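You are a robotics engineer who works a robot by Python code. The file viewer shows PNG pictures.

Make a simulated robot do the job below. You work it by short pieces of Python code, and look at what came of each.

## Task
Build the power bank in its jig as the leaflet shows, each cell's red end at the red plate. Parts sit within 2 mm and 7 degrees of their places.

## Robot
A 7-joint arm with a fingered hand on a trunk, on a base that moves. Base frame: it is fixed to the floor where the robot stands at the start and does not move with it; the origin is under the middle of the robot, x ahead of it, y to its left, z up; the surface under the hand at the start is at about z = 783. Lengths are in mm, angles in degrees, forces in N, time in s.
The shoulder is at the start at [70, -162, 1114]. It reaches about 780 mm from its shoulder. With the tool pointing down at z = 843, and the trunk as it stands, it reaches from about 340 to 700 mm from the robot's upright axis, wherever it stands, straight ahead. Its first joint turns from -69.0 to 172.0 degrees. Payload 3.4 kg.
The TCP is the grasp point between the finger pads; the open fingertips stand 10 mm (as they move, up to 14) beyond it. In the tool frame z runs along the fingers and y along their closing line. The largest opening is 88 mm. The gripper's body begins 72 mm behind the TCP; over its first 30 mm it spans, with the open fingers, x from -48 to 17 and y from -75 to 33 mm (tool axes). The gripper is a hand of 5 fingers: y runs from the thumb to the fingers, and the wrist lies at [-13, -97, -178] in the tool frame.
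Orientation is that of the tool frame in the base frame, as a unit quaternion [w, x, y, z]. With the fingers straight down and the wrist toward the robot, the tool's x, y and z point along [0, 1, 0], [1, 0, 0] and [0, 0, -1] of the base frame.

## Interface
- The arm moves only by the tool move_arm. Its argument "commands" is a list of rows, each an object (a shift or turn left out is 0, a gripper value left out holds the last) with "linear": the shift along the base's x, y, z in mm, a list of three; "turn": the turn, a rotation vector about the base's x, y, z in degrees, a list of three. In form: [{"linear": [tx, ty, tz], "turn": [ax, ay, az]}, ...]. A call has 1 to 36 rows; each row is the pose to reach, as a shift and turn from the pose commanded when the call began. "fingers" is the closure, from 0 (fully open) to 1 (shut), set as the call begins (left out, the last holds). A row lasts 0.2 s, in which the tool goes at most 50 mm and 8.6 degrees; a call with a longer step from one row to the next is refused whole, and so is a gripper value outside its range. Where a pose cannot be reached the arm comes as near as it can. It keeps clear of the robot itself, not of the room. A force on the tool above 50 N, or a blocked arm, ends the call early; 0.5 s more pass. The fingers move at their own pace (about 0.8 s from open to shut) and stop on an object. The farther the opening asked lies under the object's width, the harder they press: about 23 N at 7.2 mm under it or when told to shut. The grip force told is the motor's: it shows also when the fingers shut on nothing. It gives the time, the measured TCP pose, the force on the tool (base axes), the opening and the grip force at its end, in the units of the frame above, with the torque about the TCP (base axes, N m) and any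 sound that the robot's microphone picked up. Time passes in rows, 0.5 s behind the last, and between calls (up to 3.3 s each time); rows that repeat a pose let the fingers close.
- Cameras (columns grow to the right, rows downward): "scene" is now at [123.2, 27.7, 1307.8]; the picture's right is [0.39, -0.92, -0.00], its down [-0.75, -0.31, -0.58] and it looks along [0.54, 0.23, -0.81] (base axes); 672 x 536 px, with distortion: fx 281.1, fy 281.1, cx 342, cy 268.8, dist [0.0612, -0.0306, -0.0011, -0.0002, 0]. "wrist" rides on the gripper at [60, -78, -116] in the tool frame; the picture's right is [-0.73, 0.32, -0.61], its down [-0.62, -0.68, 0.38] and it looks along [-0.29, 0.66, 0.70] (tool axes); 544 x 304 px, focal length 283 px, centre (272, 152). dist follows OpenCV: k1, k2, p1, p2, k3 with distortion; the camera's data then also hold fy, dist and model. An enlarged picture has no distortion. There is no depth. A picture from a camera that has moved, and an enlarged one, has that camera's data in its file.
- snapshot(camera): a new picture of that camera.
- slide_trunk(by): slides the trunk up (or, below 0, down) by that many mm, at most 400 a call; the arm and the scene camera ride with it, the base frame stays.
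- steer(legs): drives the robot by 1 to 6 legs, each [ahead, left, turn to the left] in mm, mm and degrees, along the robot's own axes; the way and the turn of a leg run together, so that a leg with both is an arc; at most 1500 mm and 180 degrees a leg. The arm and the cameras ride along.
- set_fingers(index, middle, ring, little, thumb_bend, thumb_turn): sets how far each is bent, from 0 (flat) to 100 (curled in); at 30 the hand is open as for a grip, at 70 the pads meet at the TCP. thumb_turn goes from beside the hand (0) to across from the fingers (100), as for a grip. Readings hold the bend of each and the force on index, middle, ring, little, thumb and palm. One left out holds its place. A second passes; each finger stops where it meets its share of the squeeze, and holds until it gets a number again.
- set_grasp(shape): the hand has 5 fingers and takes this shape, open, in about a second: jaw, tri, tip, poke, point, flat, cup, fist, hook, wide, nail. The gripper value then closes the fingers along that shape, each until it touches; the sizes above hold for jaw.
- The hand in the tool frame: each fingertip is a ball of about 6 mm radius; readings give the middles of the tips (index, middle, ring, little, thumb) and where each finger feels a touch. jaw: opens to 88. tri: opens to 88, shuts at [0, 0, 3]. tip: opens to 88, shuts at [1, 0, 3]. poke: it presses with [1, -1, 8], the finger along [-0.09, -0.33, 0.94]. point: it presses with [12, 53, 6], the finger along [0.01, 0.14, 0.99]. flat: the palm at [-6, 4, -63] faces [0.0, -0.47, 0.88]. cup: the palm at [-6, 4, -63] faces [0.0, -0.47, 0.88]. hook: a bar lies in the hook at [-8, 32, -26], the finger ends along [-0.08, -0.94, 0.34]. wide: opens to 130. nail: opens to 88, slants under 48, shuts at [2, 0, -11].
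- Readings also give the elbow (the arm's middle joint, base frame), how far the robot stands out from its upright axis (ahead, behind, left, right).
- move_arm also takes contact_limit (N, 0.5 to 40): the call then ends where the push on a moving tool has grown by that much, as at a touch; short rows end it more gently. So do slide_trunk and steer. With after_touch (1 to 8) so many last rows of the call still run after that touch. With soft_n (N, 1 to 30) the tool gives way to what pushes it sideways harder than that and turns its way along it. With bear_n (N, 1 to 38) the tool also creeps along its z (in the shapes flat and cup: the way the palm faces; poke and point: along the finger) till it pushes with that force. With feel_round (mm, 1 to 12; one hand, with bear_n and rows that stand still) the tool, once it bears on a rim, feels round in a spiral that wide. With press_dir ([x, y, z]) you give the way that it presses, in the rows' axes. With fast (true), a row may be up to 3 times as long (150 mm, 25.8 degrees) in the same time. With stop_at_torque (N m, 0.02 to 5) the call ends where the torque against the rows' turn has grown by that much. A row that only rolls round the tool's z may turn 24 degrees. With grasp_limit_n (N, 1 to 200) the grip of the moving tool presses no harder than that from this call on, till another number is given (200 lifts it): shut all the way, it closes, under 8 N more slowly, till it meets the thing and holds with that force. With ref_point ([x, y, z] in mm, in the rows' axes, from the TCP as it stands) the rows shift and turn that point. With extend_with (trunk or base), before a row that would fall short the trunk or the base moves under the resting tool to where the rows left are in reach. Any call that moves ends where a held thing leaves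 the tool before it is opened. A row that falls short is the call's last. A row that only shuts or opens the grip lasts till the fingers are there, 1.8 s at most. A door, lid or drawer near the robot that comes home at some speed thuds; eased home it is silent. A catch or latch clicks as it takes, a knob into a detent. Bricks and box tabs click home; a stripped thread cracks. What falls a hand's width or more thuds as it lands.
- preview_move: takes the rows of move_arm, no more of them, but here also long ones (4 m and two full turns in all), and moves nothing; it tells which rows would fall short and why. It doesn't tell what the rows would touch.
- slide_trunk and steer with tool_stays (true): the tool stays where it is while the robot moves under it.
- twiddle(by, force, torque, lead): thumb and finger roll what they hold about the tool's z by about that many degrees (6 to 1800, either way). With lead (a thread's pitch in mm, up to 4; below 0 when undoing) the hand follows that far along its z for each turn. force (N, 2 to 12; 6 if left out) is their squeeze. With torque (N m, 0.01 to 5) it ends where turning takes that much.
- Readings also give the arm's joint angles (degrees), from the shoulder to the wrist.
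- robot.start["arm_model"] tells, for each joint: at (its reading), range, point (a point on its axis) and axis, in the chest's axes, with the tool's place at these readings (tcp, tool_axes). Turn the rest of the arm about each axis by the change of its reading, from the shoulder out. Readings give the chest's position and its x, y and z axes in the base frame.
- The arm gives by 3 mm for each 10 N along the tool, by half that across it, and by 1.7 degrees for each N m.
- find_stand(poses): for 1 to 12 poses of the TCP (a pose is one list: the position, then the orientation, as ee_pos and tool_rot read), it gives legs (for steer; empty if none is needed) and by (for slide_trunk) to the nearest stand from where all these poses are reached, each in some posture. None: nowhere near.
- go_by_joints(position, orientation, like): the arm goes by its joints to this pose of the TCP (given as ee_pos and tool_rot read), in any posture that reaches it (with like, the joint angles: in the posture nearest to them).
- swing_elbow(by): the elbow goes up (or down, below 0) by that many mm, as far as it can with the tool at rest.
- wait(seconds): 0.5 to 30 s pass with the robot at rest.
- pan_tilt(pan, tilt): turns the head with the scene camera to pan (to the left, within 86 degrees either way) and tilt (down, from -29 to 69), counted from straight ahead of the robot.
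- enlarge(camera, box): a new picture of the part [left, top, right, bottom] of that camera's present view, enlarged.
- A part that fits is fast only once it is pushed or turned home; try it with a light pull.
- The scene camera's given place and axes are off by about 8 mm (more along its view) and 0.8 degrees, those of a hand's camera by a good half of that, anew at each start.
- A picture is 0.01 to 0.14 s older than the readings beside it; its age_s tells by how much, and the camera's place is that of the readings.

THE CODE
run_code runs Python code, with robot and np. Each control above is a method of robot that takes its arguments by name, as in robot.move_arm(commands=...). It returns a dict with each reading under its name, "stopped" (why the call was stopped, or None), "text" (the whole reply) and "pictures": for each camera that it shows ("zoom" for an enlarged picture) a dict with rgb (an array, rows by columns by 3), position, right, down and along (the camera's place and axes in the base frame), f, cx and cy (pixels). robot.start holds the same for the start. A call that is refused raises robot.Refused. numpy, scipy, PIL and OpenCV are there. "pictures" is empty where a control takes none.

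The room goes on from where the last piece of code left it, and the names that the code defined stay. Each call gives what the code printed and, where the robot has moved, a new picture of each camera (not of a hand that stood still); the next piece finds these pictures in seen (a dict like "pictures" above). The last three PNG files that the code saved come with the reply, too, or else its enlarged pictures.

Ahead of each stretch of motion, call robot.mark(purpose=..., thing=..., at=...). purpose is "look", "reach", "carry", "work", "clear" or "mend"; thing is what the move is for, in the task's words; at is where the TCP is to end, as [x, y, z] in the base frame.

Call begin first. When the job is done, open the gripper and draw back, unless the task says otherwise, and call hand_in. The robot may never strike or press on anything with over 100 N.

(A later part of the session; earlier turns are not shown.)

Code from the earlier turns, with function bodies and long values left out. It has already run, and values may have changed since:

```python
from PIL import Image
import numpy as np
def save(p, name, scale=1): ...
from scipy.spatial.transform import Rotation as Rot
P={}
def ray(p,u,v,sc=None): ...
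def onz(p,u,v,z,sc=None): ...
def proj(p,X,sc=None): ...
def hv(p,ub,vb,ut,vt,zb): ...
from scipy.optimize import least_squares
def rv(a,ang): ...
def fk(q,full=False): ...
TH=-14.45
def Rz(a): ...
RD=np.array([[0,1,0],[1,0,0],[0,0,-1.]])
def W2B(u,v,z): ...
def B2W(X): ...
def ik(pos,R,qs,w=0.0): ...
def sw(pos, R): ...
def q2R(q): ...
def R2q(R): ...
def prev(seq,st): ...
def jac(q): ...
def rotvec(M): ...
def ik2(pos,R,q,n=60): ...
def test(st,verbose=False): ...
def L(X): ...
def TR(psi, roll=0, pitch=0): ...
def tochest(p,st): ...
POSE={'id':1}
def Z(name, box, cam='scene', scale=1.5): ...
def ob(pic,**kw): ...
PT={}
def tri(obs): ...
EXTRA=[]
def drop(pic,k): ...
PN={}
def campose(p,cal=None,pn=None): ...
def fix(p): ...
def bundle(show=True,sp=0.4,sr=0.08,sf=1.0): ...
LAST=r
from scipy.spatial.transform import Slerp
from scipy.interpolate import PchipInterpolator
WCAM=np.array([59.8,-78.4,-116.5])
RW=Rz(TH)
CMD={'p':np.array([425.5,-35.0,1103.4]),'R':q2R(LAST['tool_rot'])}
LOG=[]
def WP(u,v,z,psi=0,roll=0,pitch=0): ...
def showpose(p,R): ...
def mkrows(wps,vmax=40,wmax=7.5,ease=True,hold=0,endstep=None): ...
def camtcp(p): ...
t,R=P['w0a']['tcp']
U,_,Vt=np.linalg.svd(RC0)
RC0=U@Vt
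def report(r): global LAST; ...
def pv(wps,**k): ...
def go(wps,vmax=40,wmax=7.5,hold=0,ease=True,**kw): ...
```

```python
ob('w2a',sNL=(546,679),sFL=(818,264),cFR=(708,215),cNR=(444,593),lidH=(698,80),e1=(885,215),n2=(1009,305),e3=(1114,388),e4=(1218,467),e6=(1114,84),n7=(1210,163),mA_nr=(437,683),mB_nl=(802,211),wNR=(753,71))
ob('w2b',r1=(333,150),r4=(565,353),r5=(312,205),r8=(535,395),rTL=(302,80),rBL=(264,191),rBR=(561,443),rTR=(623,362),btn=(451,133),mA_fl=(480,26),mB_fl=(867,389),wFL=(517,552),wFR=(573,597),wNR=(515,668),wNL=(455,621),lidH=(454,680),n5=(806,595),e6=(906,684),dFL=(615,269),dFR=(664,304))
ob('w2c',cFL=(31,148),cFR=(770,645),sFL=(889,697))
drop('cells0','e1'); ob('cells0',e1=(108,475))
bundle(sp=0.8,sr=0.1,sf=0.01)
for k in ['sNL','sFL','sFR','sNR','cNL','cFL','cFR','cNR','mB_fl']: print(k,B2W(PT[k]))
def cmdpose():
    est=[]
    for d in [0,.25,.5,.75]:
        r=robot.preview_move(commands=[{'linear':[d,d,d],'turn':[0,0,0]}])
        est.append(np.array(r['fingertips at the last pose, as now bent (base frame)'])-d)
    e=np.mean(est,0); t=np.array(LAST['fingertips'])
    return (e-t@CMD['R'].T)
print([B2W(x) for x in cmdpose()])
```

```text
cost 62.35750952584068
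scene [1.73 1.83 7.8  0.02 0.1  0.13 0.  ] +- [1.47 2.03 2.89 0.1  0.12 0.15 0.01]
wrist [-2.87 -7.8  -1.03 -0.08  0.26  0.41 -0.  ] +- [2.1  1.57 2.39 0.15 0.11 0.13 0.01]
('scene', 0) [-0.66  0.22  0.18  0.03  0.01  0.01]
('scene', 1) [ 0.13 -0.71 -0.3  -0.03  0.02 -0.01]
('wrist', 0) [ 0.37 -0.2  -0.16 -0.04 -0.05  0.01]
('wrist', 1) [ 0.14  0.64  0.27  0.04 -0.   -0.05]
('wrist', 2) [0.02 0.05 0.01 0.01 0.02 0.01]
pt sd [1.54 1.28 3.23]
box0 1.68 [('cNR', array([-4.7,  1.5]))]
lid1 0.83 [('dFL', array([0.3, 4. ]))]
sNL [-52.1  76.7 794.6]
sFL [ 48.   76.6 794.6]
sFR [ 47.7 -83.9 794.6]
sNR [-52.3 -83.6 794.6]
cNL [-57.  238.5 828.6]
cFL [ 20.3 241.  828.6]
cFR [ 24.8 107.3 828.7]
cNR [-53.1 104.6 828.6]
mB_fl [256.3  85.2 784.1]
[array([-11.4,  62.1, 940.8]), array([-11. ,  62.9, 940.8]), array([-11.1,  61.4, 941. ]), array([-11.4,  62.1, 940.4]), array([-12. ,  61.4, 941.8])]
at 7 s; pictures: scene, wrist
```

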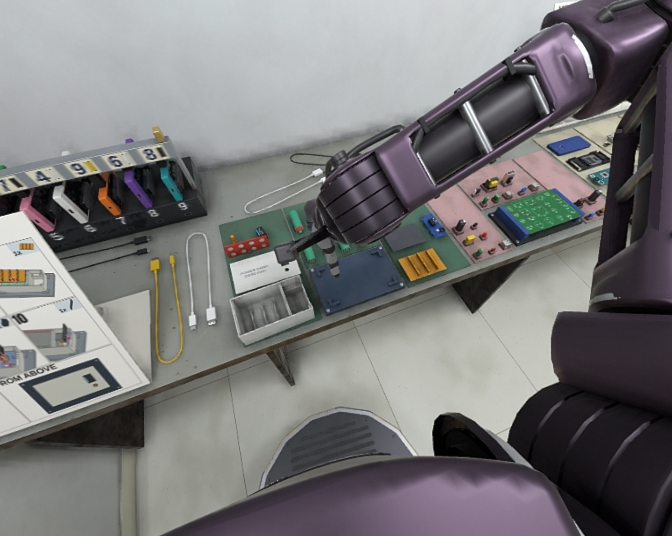

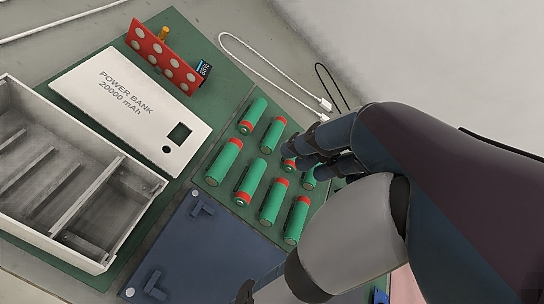

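```python
def tipsB(r=None,src='cam'):
    r=LAST if r is None else r
    t,R=LOG[-1][src]; return np.array(r['fingertips'])@R.T+t
from PIL import ImageDraw
def overlay(name,pts=(),lines=(),circles=(),out=None,crop=None):
    p=P[name]; q=fix(p); s=p['scale']
    im=Image.fromarray(p['rgb']).resize((int(p['rgb'].shape[1]*s),int(p['rgb'].shape[0]*s)),Image.LANCZOS); d=ImageDraw.Draw(im)
    for X in pts:
        u,v=proj(q,X); d.line([u-5,v,u+5,v],fill=(255,0,255)); d.line([u,v-5,u,v+5],fill=(255,0,255))
    for l in lines:
        d.line([tuple(proj(q,X)) for X in l],fill=(255,0,255))
    for X,rad in circles:
        n=X-q['position']; n=n/np.linalg.norm(n); a=np.cross(n,[0,0,1.]); a/=np.linalg.norm(a); b=np.cross(n,a)
        d.line([tuple(proj(q,X+rad*(np.cos(t)*a+np.sin(t)*b))) for t in np.linspace(0,2*np.pi,40)],fill=(0,255,255))
    if crop: im=im.crop(crop)
    im.save((out or name)+'.png')
p=Z('s2t',[300,235,370,295]); overlay('s2t',circles=[(x,6) for x in tipsB()])
p=Z('w2t',[260,105,380,190],cam='wrist',scale=2); overlay('w2t',circles=[(x,6) for x in tipsB()])
```

```text
at 7 s; pictures: s2t.png, w2t.png
```

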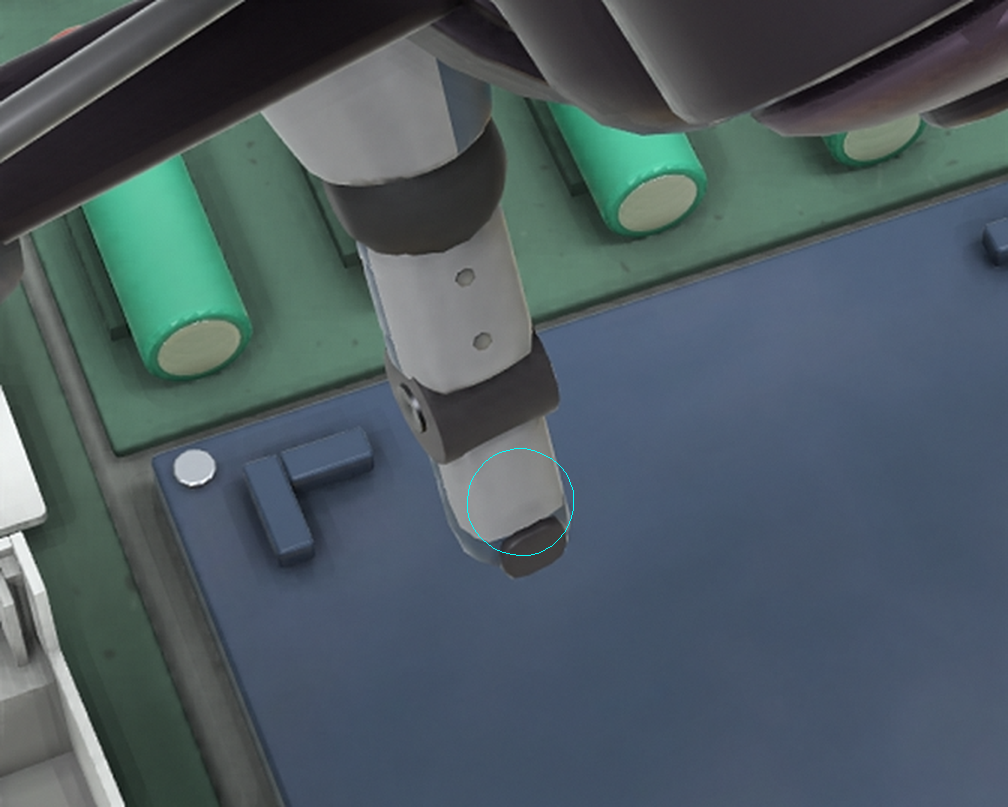

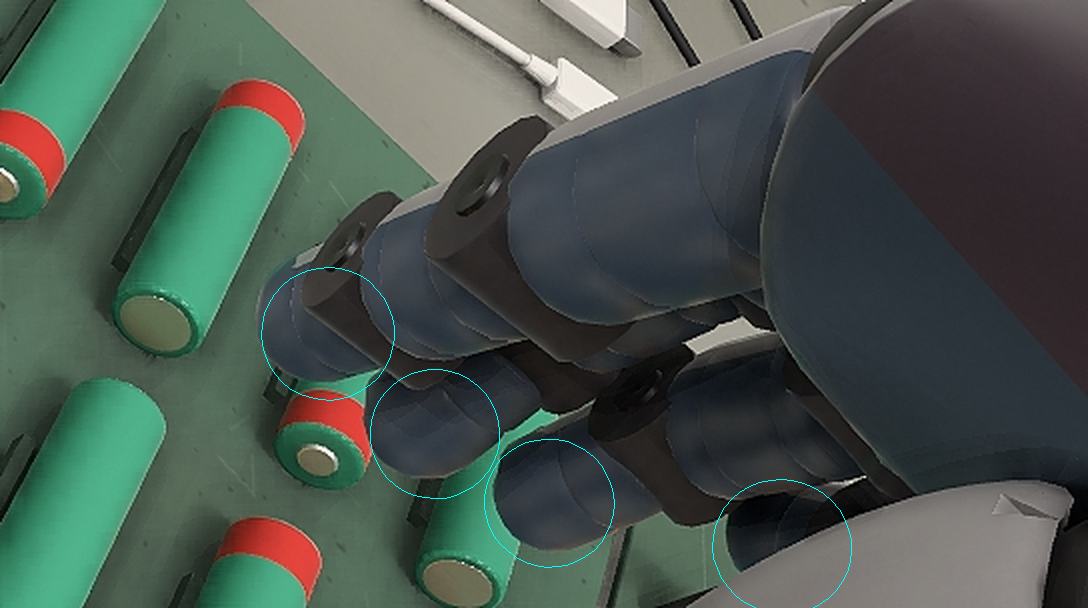

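```python
TIPOBS=[('w2t',np.array([5,49.2,1.9]),(324,316),LOG[-1]['cam']),('w2t',np.array([-9.2,49.6,2.8]),(430,414),LOG[-1]['cam']),('w2t',np.array([-22.7,49.7,0]),(556,486),LOG[-1]['cam'])]
def tipres(cal,pn,X):
    r=[]
    for a,x,uv,(t,R) in TIPOBS:
        p=P[a]; o,Rc=campose(p,cal,{}); d=(R@x+t-o)@Rc
        m=((np.array(uv)+.5)/p['scale']-.5-[p['cx'],p['cy']])/p['f']
        r.append((d[:2]/d[2]-m)*d[2]/0.6)
    return np.concatenate(r)
EXTRA[:]=[tipres, lambda cal,pn,X: np.array([(np.linalg.norm(X('sNL')-X('sFL'))-100)/0.5,(np.linalg.norm(X('sNL')-X('sNR'))-160)/0.8])]
drop('box0','cNR'); drop('lid1','dFL')
bundle(sp=0.6,sr=0.1,sf=0.01)
for k in ['sNL','sFL','sFR','sNR','cNL','cFL','cFR','cNR','mB_fl']: print(k,B2W(PT[k]))
def rect(keys):
    c=np.array([B2W(PT[k]) for k in keys]) # NL,FL,FR,NR
    d=(c[0]+c[1]-c[2]-c[3])/2; e=(c[1]+c[2]-c[0]-c[3])/2
    a1=np.degrees(np.arctan2(-d[0],d[1])); a2=np.degrees(np.arctan2(e[1],e[0])); l1=np.linalg.norm(d); l2=np.linalg.norm(e)
    return c.mean(0),(a1*l1**2+a2*l2**2)/(l1**2+l2**2),l2,l1
print(rect(['cNL','cFL','cFR','cNR'])); print(rect(['sNL','sFL','sFR','sNR']))
CMD['p']=CMD['p']+RW@np.array([0.3,1.6,0])
c,a,_,_=rect(['cNL','cFL','cFR','cNR'])
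r=go([WP(c[0],c[1]-25,885,a),WP(c[0],c[1]+2,850,a)])
```

```text
cost 56.863912154684456
scene [ 2.05  2.46  8.1  -0.01  0.12  0.18  0.  ] +- [1.18 0.96 1.53 0.1  0.11 0.13 0.01]
wrist [-2.99 -6.61 -0.78 -0.15  0.26  0.46 -0.  ] +- [0.49 0.58 1.39 0.14 0.1  0.11 0.01]
('scene', 0) [-0.84  0.22  0.22  0.05  0.03  0.02]
('scene', 1) [ 0.22 -0.84 -0.31 -0.05  0.03 -0.02]
('wrist', 0) [ 0.16 -0.01 -0.13 -0.02 -0.04  0.02]
('wrist', 1) [ 0.21  0.45  0.18  0.05 -0.02 -0.03]
('wrist', 2) [ 0.25  0.18  0.04 -0.    0.01  0.02]
pt sd [1.15 0.9  1.31]
sNL [-52.7  76.2 793.9]
sFL [ 47.4  75.9 793.9]
sFR [ 47.  -84.5 793.9]
sNR [-53.1 -84.2 793.9]
cNL [-57.4 237.9 827.9]
cFL [ 19.9 240.3 827.9]
cFR [ 24.2 106.7 827.9]
cNR [-53.9 104.  828. ]
mB_fl [255.6  84.3 783.3]
(array([-16.8, 172.2, 827.9]), np.float64(1.7205652283522086), np.float64(77.72639381869894), np.float64(133.83455820411197))
(array([ -2.9,  -4.2, 793.9]), np.float64(-0.14797450022906533), np.float64(100.03116601746572), np.float64(160.3806023196681))
t 8.4 stopped: None
 cmd  [-16.8 174.2 850.    1.7   0.    0. ]
 read [-15.6 174.  850.2   1.8   0.4   0.3]
 cam  [-16.7 173.4 849.    1.7   0.2   0.1]
 F(work) [-0.3 -0.1  0.2] gap 87.8 grip 0.0 ff [0.1, 0.1, 0.0, 0.1, 0.0, 0.1] q [106.3, 6.4, -126.2, 130.8, 45.1, -74.0, 130.5] chest z 1115.8
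 tips [[5.1, 49.0, 1.7], [-9.7, 49.3, 2.7], [-22.3, 49.5, -0.1], [-35.8, 47.7, -16.7], [0.8, -49.5, 1.7]]
 > joints allow a turn about the tool's z of: [80.0, -260.0]
at 8 s; pictures: scene, wrist
```

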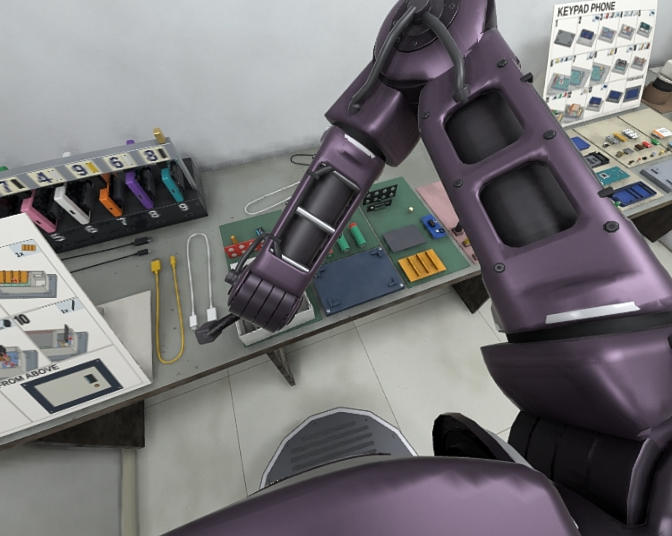

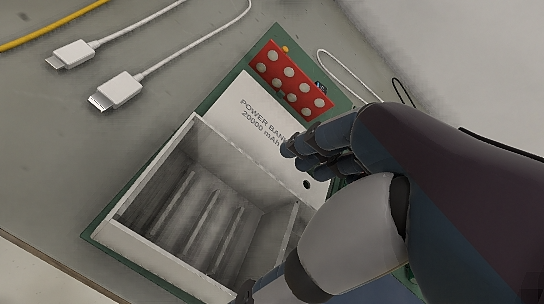

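```python
p=Z('w3a',[70,90,360,304],cam='wrist',scale=2.4); overlay('w3a',pts=[PT[k] for k in ['cNL','cFL','lidH']])
p=Z('w3b',[220,10,380,130],cam='wrist',scale=2); overlay('w3b',pts=[PT[k] for k in ['r1','r4','r5','r8','rTL','rTR','btn','mA_fl']])
```

```text
at 8 s; pictures: w3a.png, w3b.png
```

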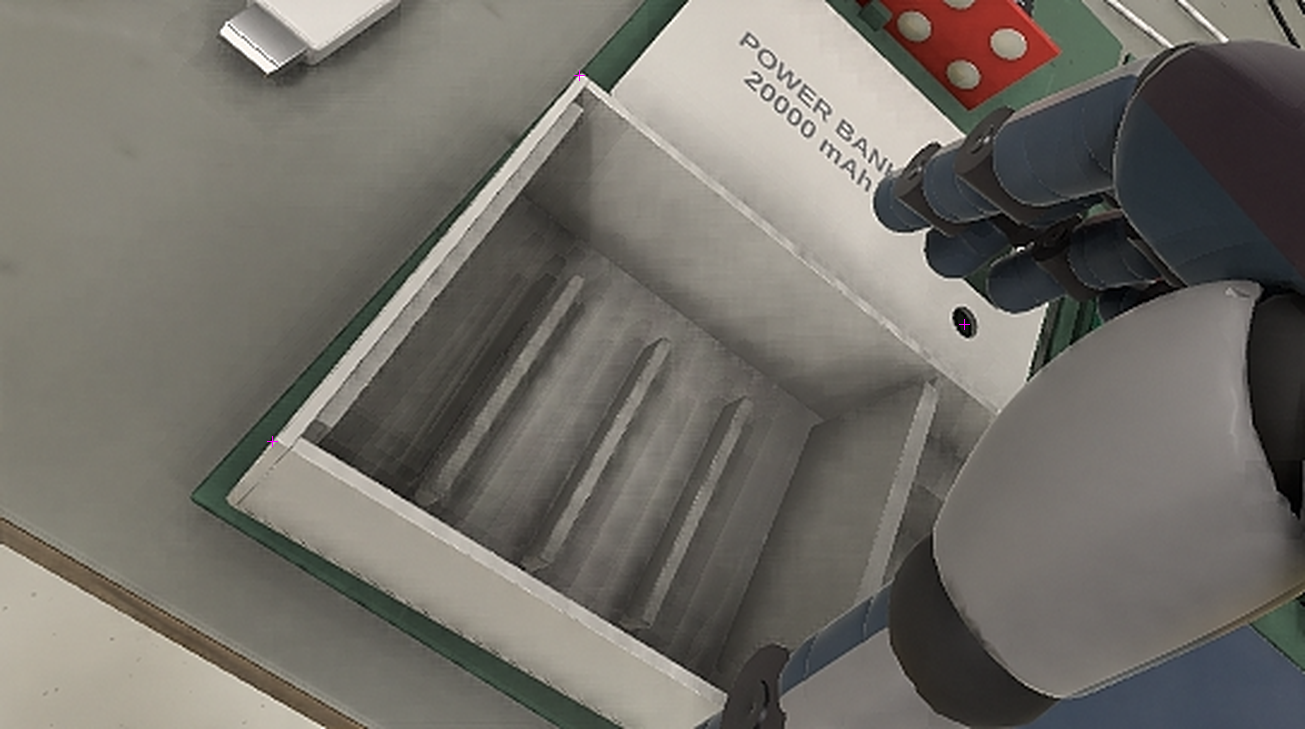

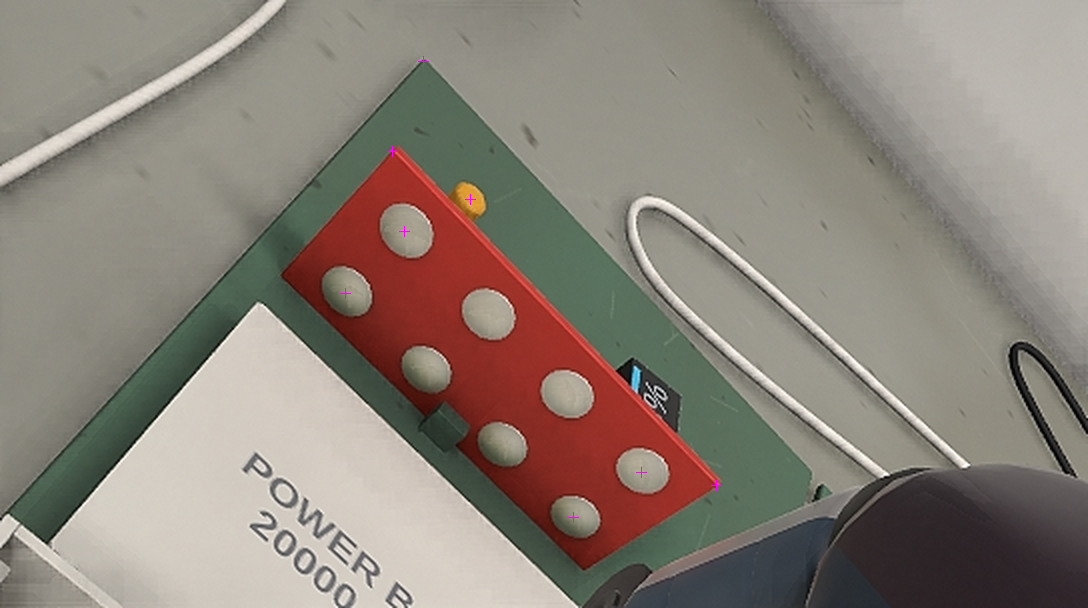

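```python
ob('w3a',cNL=(273,438),cFL=(582,74),lidH=(965,322)); ob('w3b',r1=(406.5,230.5),r4=(642.5,470.5),r5=(347,291),r8=(575.5,517),rTL=(393,151),rBL=(282,274),rBR=(584,571),mA_fl=(424,58))
bundle(show=False,sp=0.5,sr=0.1,sf=0.01)
c,a,_,_=rect(['cNL','cFL','cFR','cNR']); print(c,a); print(rect(['sNL','sFL','sFR','sNR']))
r=go([WP(c[0],c[1]+2,821.5,a)],vmax=20)
r=go([WP(c[0],c[1]+2,821.5,a)],fingers=0.25,grasp_limit_n=14)
print(r['text'])
```

```text
cost 63.50734046635283
scene [ 1.72  2.31  7.9  -0.01  0.14  0.21  0.  ] +- [0.98 0.84 1.39 0.1  0.1  0.12 0.01]
wrist [-3.07 -6.76 -1.04 -0.17  0.27  0.47 -0.  ] +- [0.45 0.54 1.27 0.13 0.09 0.09 0.01]
pt sd [1.   0.77 1.08]
[-16.8 172.4 828.2] 1.6692240519846702
(array([ -2.9,  -4. , 794.2]), np.float64(-0.18035848448276473), np.float64(100.0118628798748), np.float64(160.379459541612))
t 9.8 stopped: None
 cmd  [-16.8 174.4 821.5   1.7   0.    0. ]
 read [-16.9 174.6 821.2   1.6   0.2   0.3]
 cam  [-17.9 172.8 821.7   1.7   0.3   0.1]
 F(work) [ 1.3  0.6 -0.5] gap 87.9 grip 0.2 ff [0.4, 0.1, 0.0, 0.0, 0.1, 0.0] q [101.5, 5.4, -128.6, 128.6, 40.5, -74.9, 131.7] chest z 1115.8
 tips [[4.6, 50.0, 2.0], [-9.7, 49.3, 2.7], [-22.3, 49.5, -0.1], [-35.8, 47.7, -16.7], [0.8, -49.5, 1.7]]
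 > touch: [[6.4, 40.4, -5.0], -, -, -, -]
 > joints allow a turn about the tool's z of: [60.0, -290.0]
t 10.7 stopped: None
 cmd  [-16.8 174.4 821.5   1.7   0.    0. ]
 read [-17.4 174.7 821.2   1.8   0.4   0.4]
 cam  [-18.5 172.9 821.8   1.7   0.3   0.3]
 F(work) [0.3 0.1 0.3] gap 76.7 grip 14.2 ff [8.4, 2.7, 2.3, 0.0, 14.0, 0.0] q [101.5, 5.4, -128.6, 128.6, 40.6, -74.8, 131.6] chest z 1115.8
 tips [[4.9, 44.2, 4.0], [-9.1, 43.7, 3.3], [-22.4, 43.8, 0.5], [-36.0, 39.7, -11.4], [0.5, -42.7, 3.1]]
 > mean force: [-0.44, 0.03, 0.52]
 > touch: [[5.9, 40.3, -5.1], [-8.6, 40.1, 3.4], [-23.0, 40.1, -0.2], -, [1.8, -38.1, -4.8]]
 > joints allow a turn about the tool's z of: [60.0, -290.0]
time: 10.7
ee_pos: [473.3, 316.6, 821.2]
tool_rot: [-0.005, 0.781, 0.625, 0.0]
wrist_force: [0.3, 0.0, 0.3]
mean force: [-0.44, 0.03, 0.52]
ft_torque: [0.0, 0.02, 0.03]
finger_gap: 76.7
gripper_force: 14.2
shape: jaw
bend: [35.0, 35.0, 36.0, 42.0, 35.0, 98.0]
finger forces: [8.4, 2.7, 2.3, 0.0, 14.0, 0.0]
fingertips: [[4.9, 44.2, 4.0], [-9.1, 43.7, 3.3], [-22.4, 43.8, 0.5], [-36.0, 39.7, -11.4], [0.5, -42.7, 3.1]]
touch: [[5.9, 40.3, -5.1], [-8.6, 40.1, 3.4], [-23.0, 40.1, -0.2], -, [1.8, -38.1, -4.8]]
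joint angles: [101.5, 5.4, -128.6, 128.6, 40.6, -74.8, 131.6]
elbow: [395.2, 118.5, 1158.7]
joints allow a turn about the tool's z of: [60.0, -290.0]
trunk travel left (down, up): [-600.0, 340.0]
robot x, y, heading: [106.4, 407.4, -20.7]
stands out: [443.0, 261.0, 261.0, 261.0]
chest position: [105.0, 409.5, 1115.8]
chest axes: [[0.935, -0.3546, -0.0007], [0.3546, 0.935, 0.0008], [0.0004, -0.001, 1.0]]
head pan, tilt: [-15.1, 57.1]
at 11 s; pictures: scene, wrist
```

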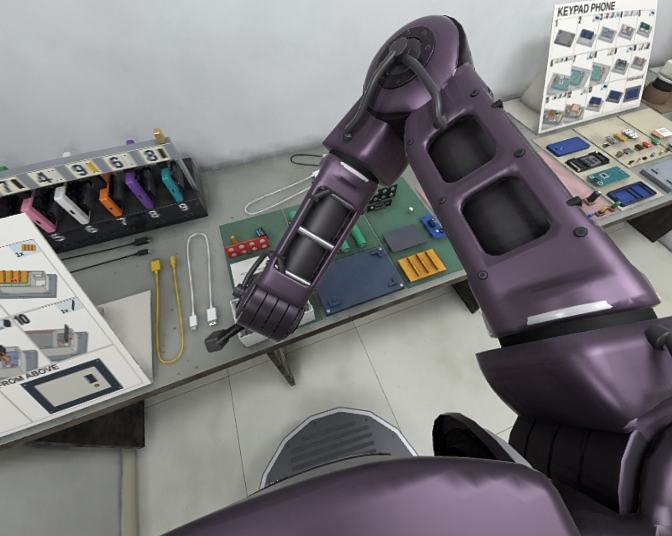

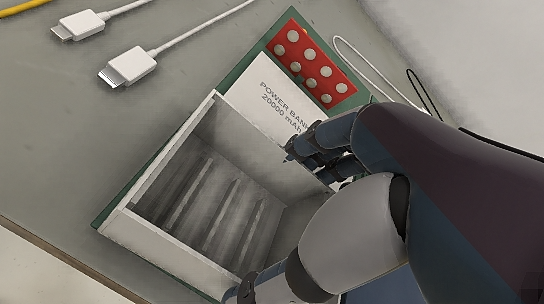

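```python
robot.mark(purpose='carry',thing='power bank case',at=[float(x) for x in W2B(-3,-2,831)])
r=go([WP(c[0],c[1]+2,838,a),WP(-14,140,852,1.3),WP(-4,25,852,0),WP(-3.5,-2.5,841,-0.2)],vmax=30)
p=Z('w4a',[70,70,360,304],cam='wrist',scale=2.4)
p=Z('s4a',[300,238,410,322])
```

```text
t 13.2 stopped: None
 cmd  [ -3.5  -2.5 841.   -0.2   0.    0. ]
 read [ -2.6  -1.1 840.1  -0.1   0.3  -0. ]
 cam  [ -3.4  -3.4 841.2  -0.1   0.1  -0.1]
 F(work) [-0.1 -0.7 -0.6] gap 77.8 grip 13.8 ff [8.0, 3.3, 2.0, 0.1, 13.1, 0.1] q [102.2, 49.4, -130.5, 137.3, 30.3, -65.1, 101.9] chest z 1116.6
 tips [[4.9, 44.2, 4.0], [-8.7, 43.8, 4.0], [-22.4, 43.8, 0.5], [-36.0, 39.7, -11.4], [0.5, -42.7, 3.1]]
 > touch: [[6.3, 39.3, -5.1], [-9.0, 40.0, 3.7], [-23.2, 39.6, -0.6], -, [0.9, -38.7, -4.0]]
 > joints allow a turn about the tool's z of: [80.0, -40.0]
at 13 s; pictures: scene, wrist, w4a.png, s4a.png
```

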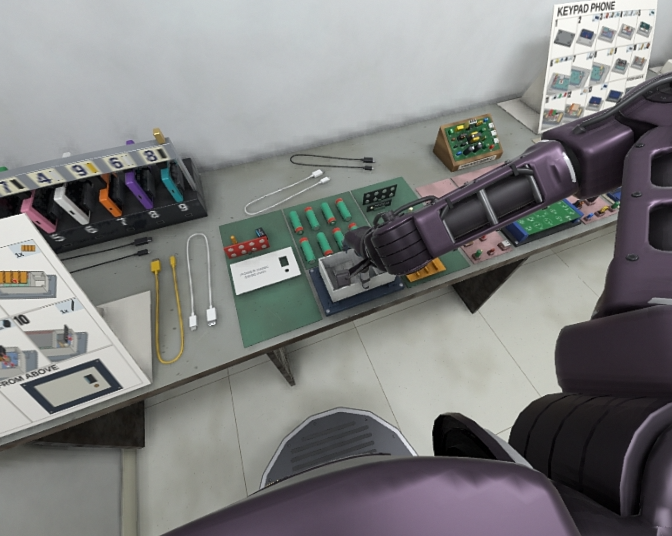

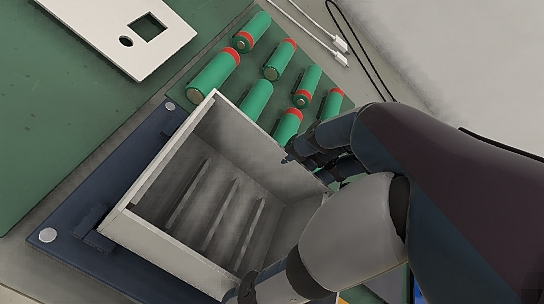

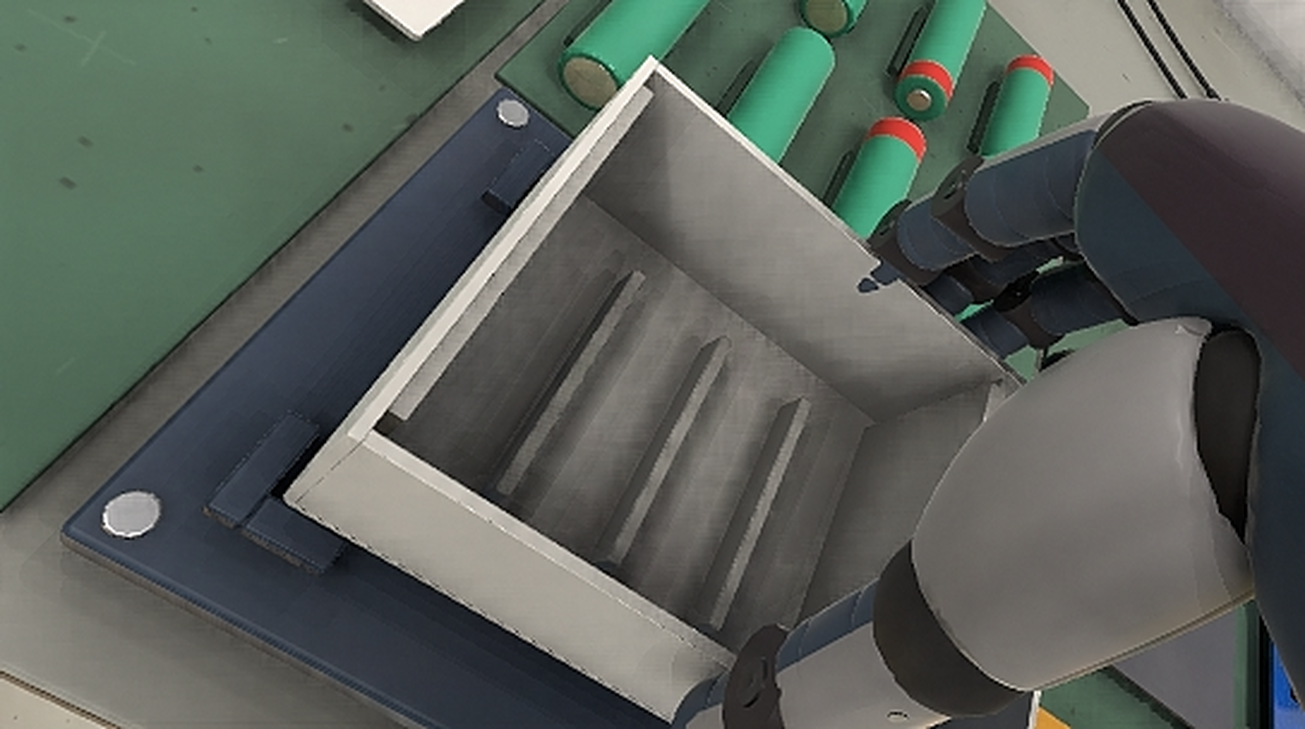

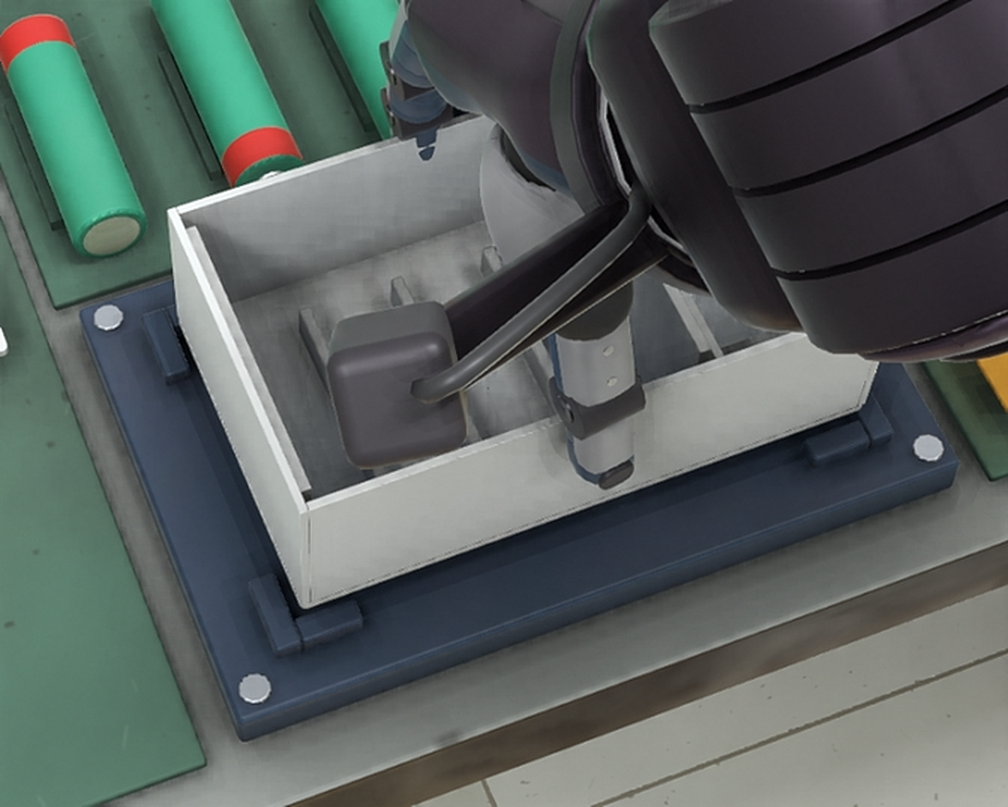

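```python
def refcam(pic,pts,sp=0.5,sr=0.1,sig=1.2):
    # refine this pose's camera noise from known marks; pic may be list of (pic,{name:uv})
    L_=[(pic,pts)] if isinstance(pic,str) else pic
    key=(P[L_[0][0]]['cam'],P[L_[0][0]]['pid'])
    def f(x):
        PN[key]=x; r=[x/([sp]*3+[sr]*3)]
        for a,d in L_:
            q=fix(P[a])
            for k,uv in d.items(): r.append((proj(q,PT[k])-uv)/sig)
        return np.concatenate(r)
    e0=f(np.zeros(6))[6:]*sig
    s=least_squares(f,np.zeros(6)); f(s.x)
    with np.printoptions(precision=2): print('refcam',key,s.x,'before',e0.round(1),'after',(s.fun[6:]*sig).round(1))
def poseW(x): return W2B(*x[:3]), RW@Rz(x[5])@Rot.from_rotvec(np.radians([x[3],x[4],0])).as_matrix()
def fitrigid(obs,x0,prior=(5,5,2,2,2,3),sig=1.3):
    # obs: (pic, model point, uv); x = u,v,z,tilt about u,tilt about v,yaw
    x0=np.array(x0,float); Q={a:fix(P[a]) for a,_,_ in obs}
    def f(x):
        t,R=poseW(x); return np.concatenate([(proj(Q[a],t+R@np.array(m,float))-uv)/sig for a,m,uv in obs]+[(x-x0)/prior])
    s=least_squares(f,x0); sd=np.sqrt(np.diag(np.linalg.inv(s.jac.T@s.jac)))
    with np.printoptions(precision=2): print('fit',s.x,'+-',sd,'res',(s.fun[:-6]*sig).round(1))
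    return s.x
refcam('s4a',dict(sNL=(255,688),sFL=(108,317),sNR=(927,447),e1=(110,234)))
refcam('w4a',dict(sNL=(131,514),sFL=(512,113),e1=(588,80),n7=(920,100)))
hw,hl,H=39,67,44.4
obs=[('s4a',(-hw,hl,H),(297,513)),('s4a',(hw,hl,H),(167,209)),('s4a',(-hw,hl,0),(301,609)),('s4a',(-hw,-hl,0),(865,407)),('w4a',(-hw,hl,H),(348,433)),('w4a',(hw,hl,H),(652,56)),('w4a',(-hw,hl,0),(282,497))]
x=fitrigid(obs,[-3,-4,802,0,0,0])
for pic,uvs in [('jig1',[(295,614),(172,320),(706,145),(863,414)]),('jig0',[(183,333),(386,130),(833,394),(640,633)])]:
    print([B2W(onz(fix(P[pic]),*uv,797.5)) for uv in uvs])
```

```text
refcam ('scene', 6) [-0.01 -0.28 -0.06 -0.1   0.06 -0.  ] before [ 6.2 -1.6  5.7 -0.5  6.  -2.   6.   0.7] after [-0.1 -0.7 -0.1  0.1  0.1 -0.6  0.3  1.2]
refcam ('wrist', 6) [-0.04 -0.39 -0.33 -0.03  0.05 -0.07] before [3.  2.1 1.5 2.9 2.6 5.  0.2 2.2] after [-0.2 -0.6 -0.2 -0.2  1.1  1.9 -0.5 -0.4]
fit [ -3.47  -5.24 802.34   0.41  -1.14   0.3 ] +- [0.23 0.14 0.36 0.18 0.21 0.12] res [ 3.  -0.6  1.8 -1.   1.8 -0.6 -1.9  0.6 -2.  -2.3 -1.2 -0.3  0.8  0.9]
[array([-42.6,  63. , 797.5]), array([ 37.2,  63. , 797.5]), array([ 36.9, -71.7, 797.5]), array([-43.3, -72.2, 797.5])]
[array([-42.1,  63.4, 797.5]), array([ 37.4,  62.5, 797.5]), array([ 37. , -71.5, 797.5]), array([-43.1, -70.5, 797.5])]
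at 13 s; pictures: none, as the robot has not moved
```

```python
def boxlines(x,hw,hl,z0,z1,cx=0,cy=0):
    t,R=poseW(x); c=[(-hw,hl),(hw,hl),(hw,-hl),(-hw,-hl),(-hw,hl)]
    T=lambda a,b,z:t+R@np.array([a+cx,b+cy,z])
    return [[T(a,b,z) for a,b in c] for z in (z0,z1)]+[[T(a,b,z0),T(a,b,z1)] for a,b in c[:4]]
p=Z('w4b',[30,180,170,270],cam='wrist',scale=2.2); overlay('w4b',lines=boxlines(x,39,67,0,44.4))
p=Z('s4b',[310,252,360,316],scale=2); overlay('s4b',lines=boxlines(x,39,67,0,44.4))
p=Z('s4c',[370,262,410,302],scale=1.5); overlay('s4c',lines=boxlines(x,39,67,0,44.4))
```

```text
at 13 s; pictures: w4b.png, s4b.png, s4c.png
```

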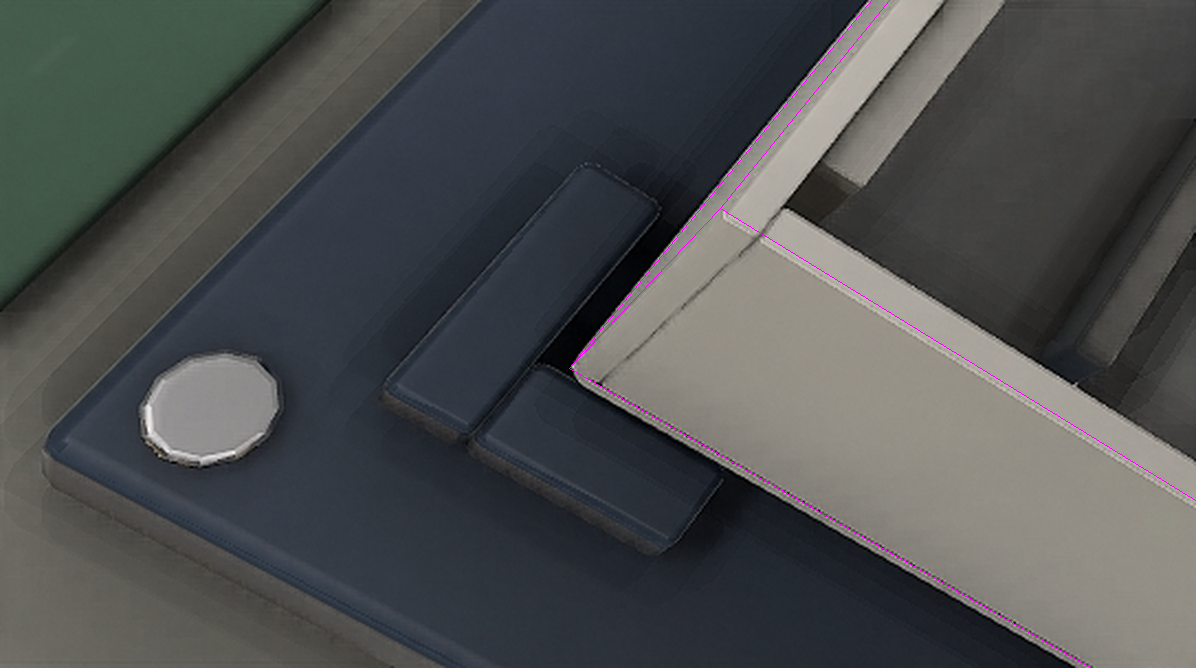

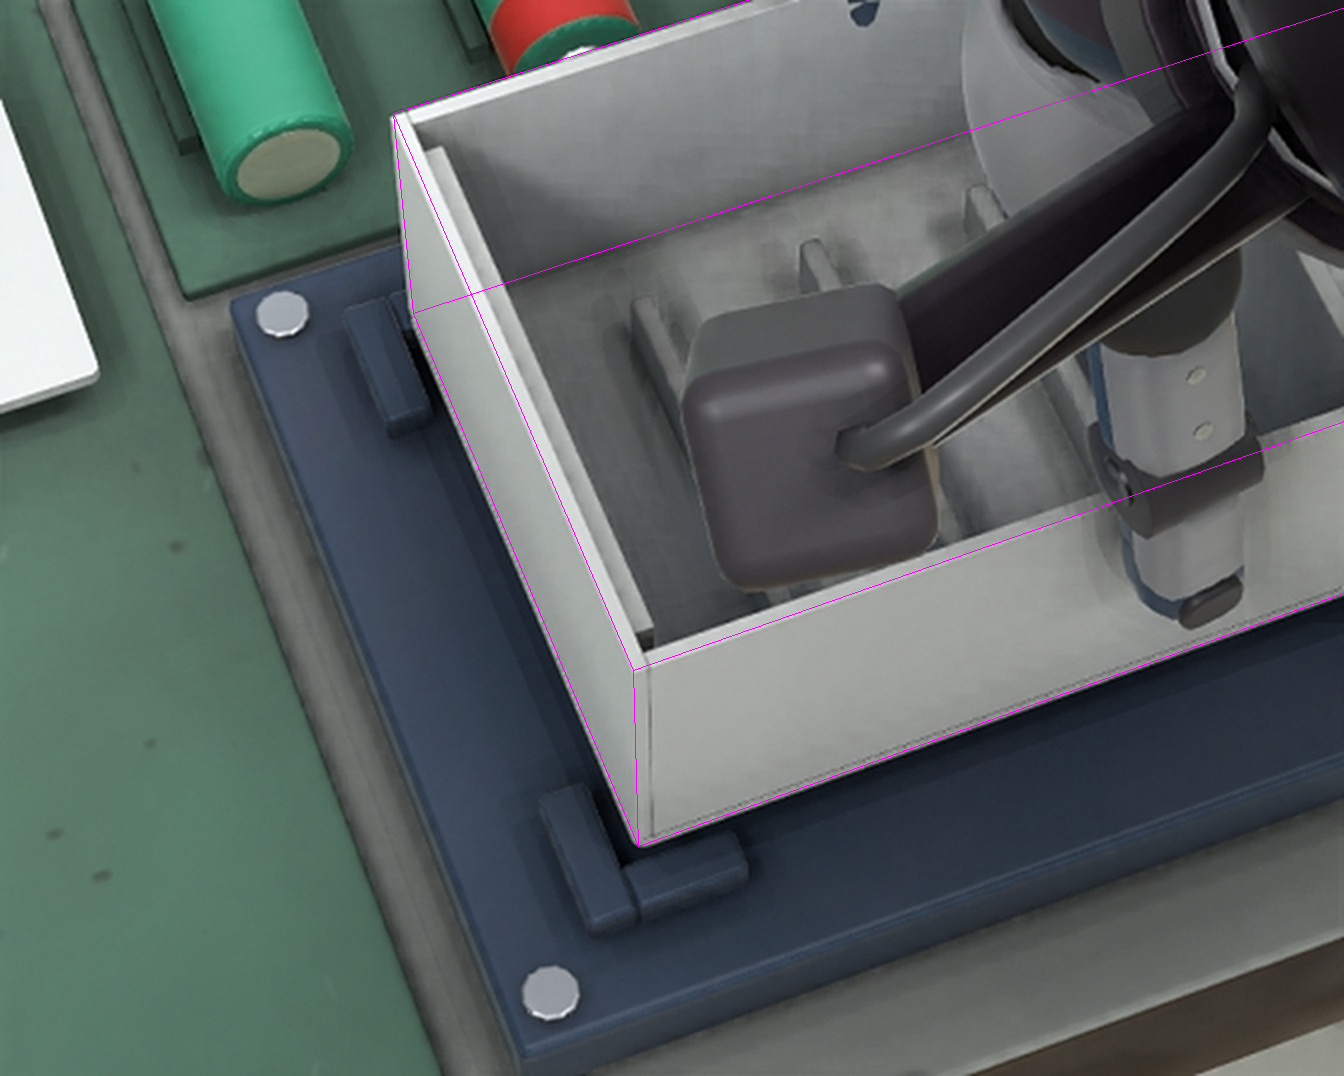

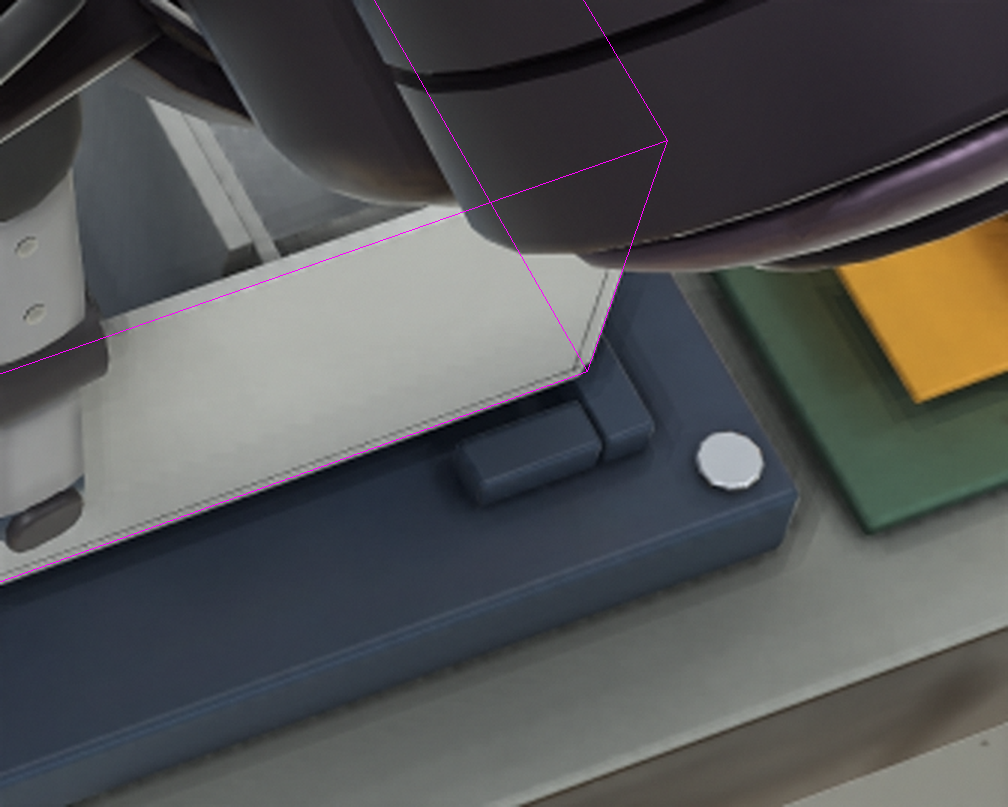

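```python
def retarget(xo,xt):
    to,Ro=poseW(xo); tt,Rt=poseW(xt); D=Rt@Ro.T
    return (tt+D@(CMD['p']-to), D@CMD['R'])
def sync():
    # after a stop: take the commanded pose from a null preview
    e=cmdpose().mean(0); print('sync',B2W(CMD['p']),'->',B2W(e)); CMD['p']=e
print(B2W(cmdpose().mean(0)))
w1=retarget(x,[-2.9,-4.1,799.5,0.2,-0.4,-0.15]); w2=retarget(x,[-2.9,-4.1,791.5,0.2,-0.4,-0.15])
r=go([w1,w2],vmax=3,ease=False,contact_limit=5)
print(B2W(cmdpose().mean(0)))
p=Z('w5b',[30,180,170,270],cam='wrist',scale=2.2)
p=Z('s5a',[300,238,410,322])
```

```text
[ -3.4  -2.1 842.4]
t 14.8 stopped: stopped in row 4: the force on the tool changed by as much as was asked; the commanded pose now lies on the row's line, as far along as the tool got
 cmd  [ -2.4  -1.2 830.1  -0.7  -0.2   0.7]
 read [ -2.3   1.1 834.3  -0.7  -0.1   0.6]
 cam  [ -2.4  -0.3 833.3  -0.6   0.1   0.6]
 F(work) [ 0.8 -0.8  3.1] gap 78.2 grip 13.8 ff [7.8, 3.3, 2.2, 0.1, 12.9, 0.1] q [99.7, 49.3, -127.5, 136.6, 31.6, -66.5, 100.5] chest z 1110.7
 tips [[4.9, 44.2, 4.0], [-8.7, 43.8, 4.0], [-23.3, 44.3, 1.0], [-36.0, 39.7, -11.4], [-1.2, -42.9, 2.6]]
 > touch: [[5.2, 39.6, -6.9], [-9.1, 39.8, 3.5], [-23.2, 40.0, 1.3], -, [0.2, -38.3, -5.7]]
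 > joints allow a turn about the tool's z of: [80.0, -50.0]
 > stopped in row 4: the force on the tool changed by as much as was asked; the commanded pose now lies on the row's line, as far along as the tool got
[ -2.3  -0.4 833.8]
at 15 s; pictures: scene, wrist, w5b.png, s5a.png
```

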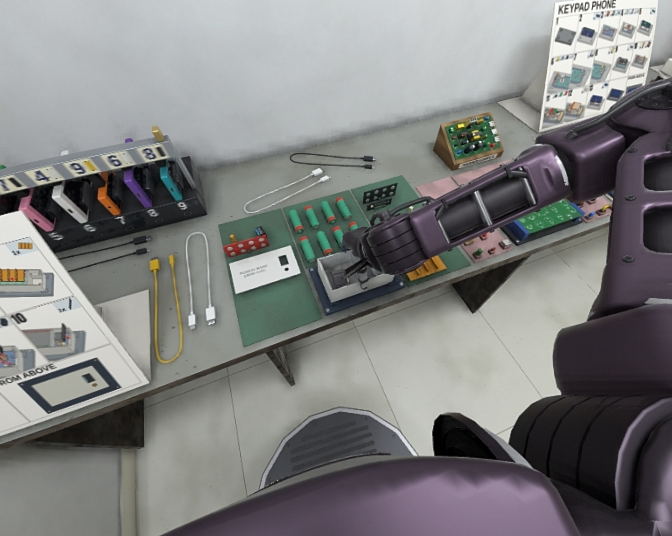

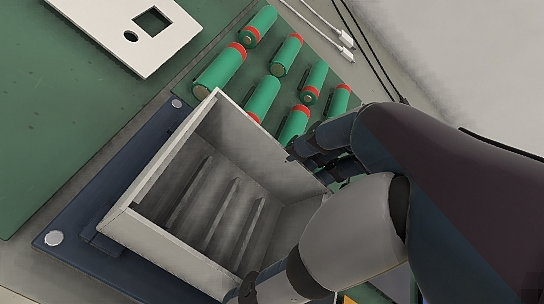

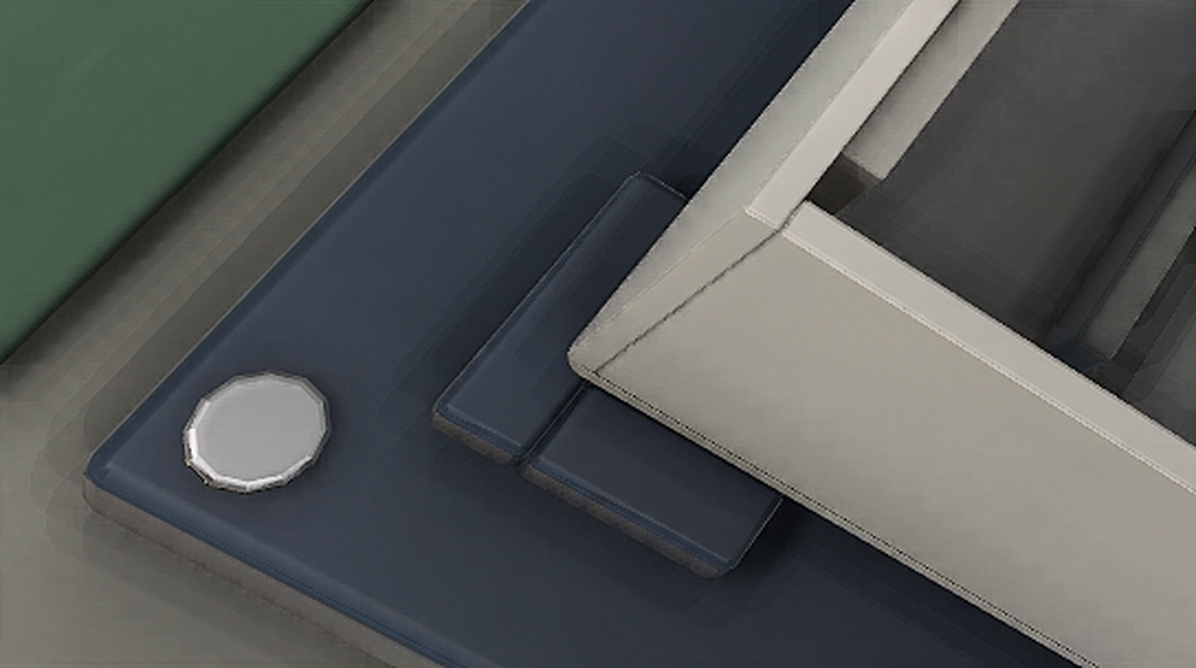

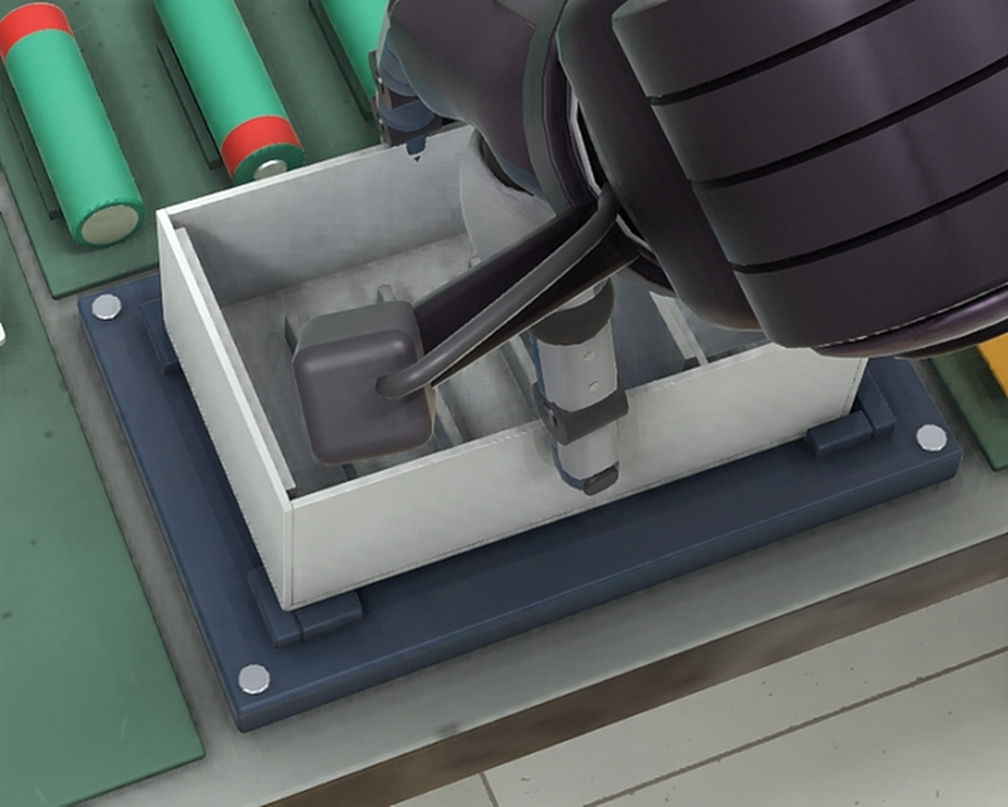

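```python
refcam('s5a',dict(sNL=(254.5,678),sFL=(106,306),sNR=(931,437),e1=(108,224),n2=(269,170)))
refcam('w5b',dict(sNL=(257,428)))
obs=[('s5a',(-hw,hl,H),(284,504)),('s5a',(hw,hl,H),(156,210)),('s5a',(-hw,hl,0),(283,612)),('w5b',(-hw,hl,H),(743,211)),('w5b',(-hw,hl,0),(563,358))]
x=fitrigid(obs,[-3,-2,796,2,0,0])
overlay('s5a',lines=boxlines(x,39,67,0,44.4))
```

```text
refcam ('scene', 7) [ 0.05 -0.27 -0.18 -0.1   0.06 -0.02] before [ 5.6 -0.8  5.8  0.   5.  -2.1  6.2 -0.   6.4  0.4] after [-0.5 -0.1  0.1  0.3 -0.6 -1.1  0.5  0.2  0.9  0.7]
refcam ('wrist', 7) [-0.32 -0.32 -0.06 -0.04  0.04 -0.  ] before [4.3 9.6] after [0.1 0.1]
fit [ -3.1   -1.03 796.55   2.32  -0.66   0.37] +- [0.27 0.17 0.58 0.12 0.12 0.21] res [ 2.1  6.5 -0.7 -2.3  0.9 -1.3  0.8 -1.2 -0.7  0.5]
at 15 s; pictures: s5a.png
```

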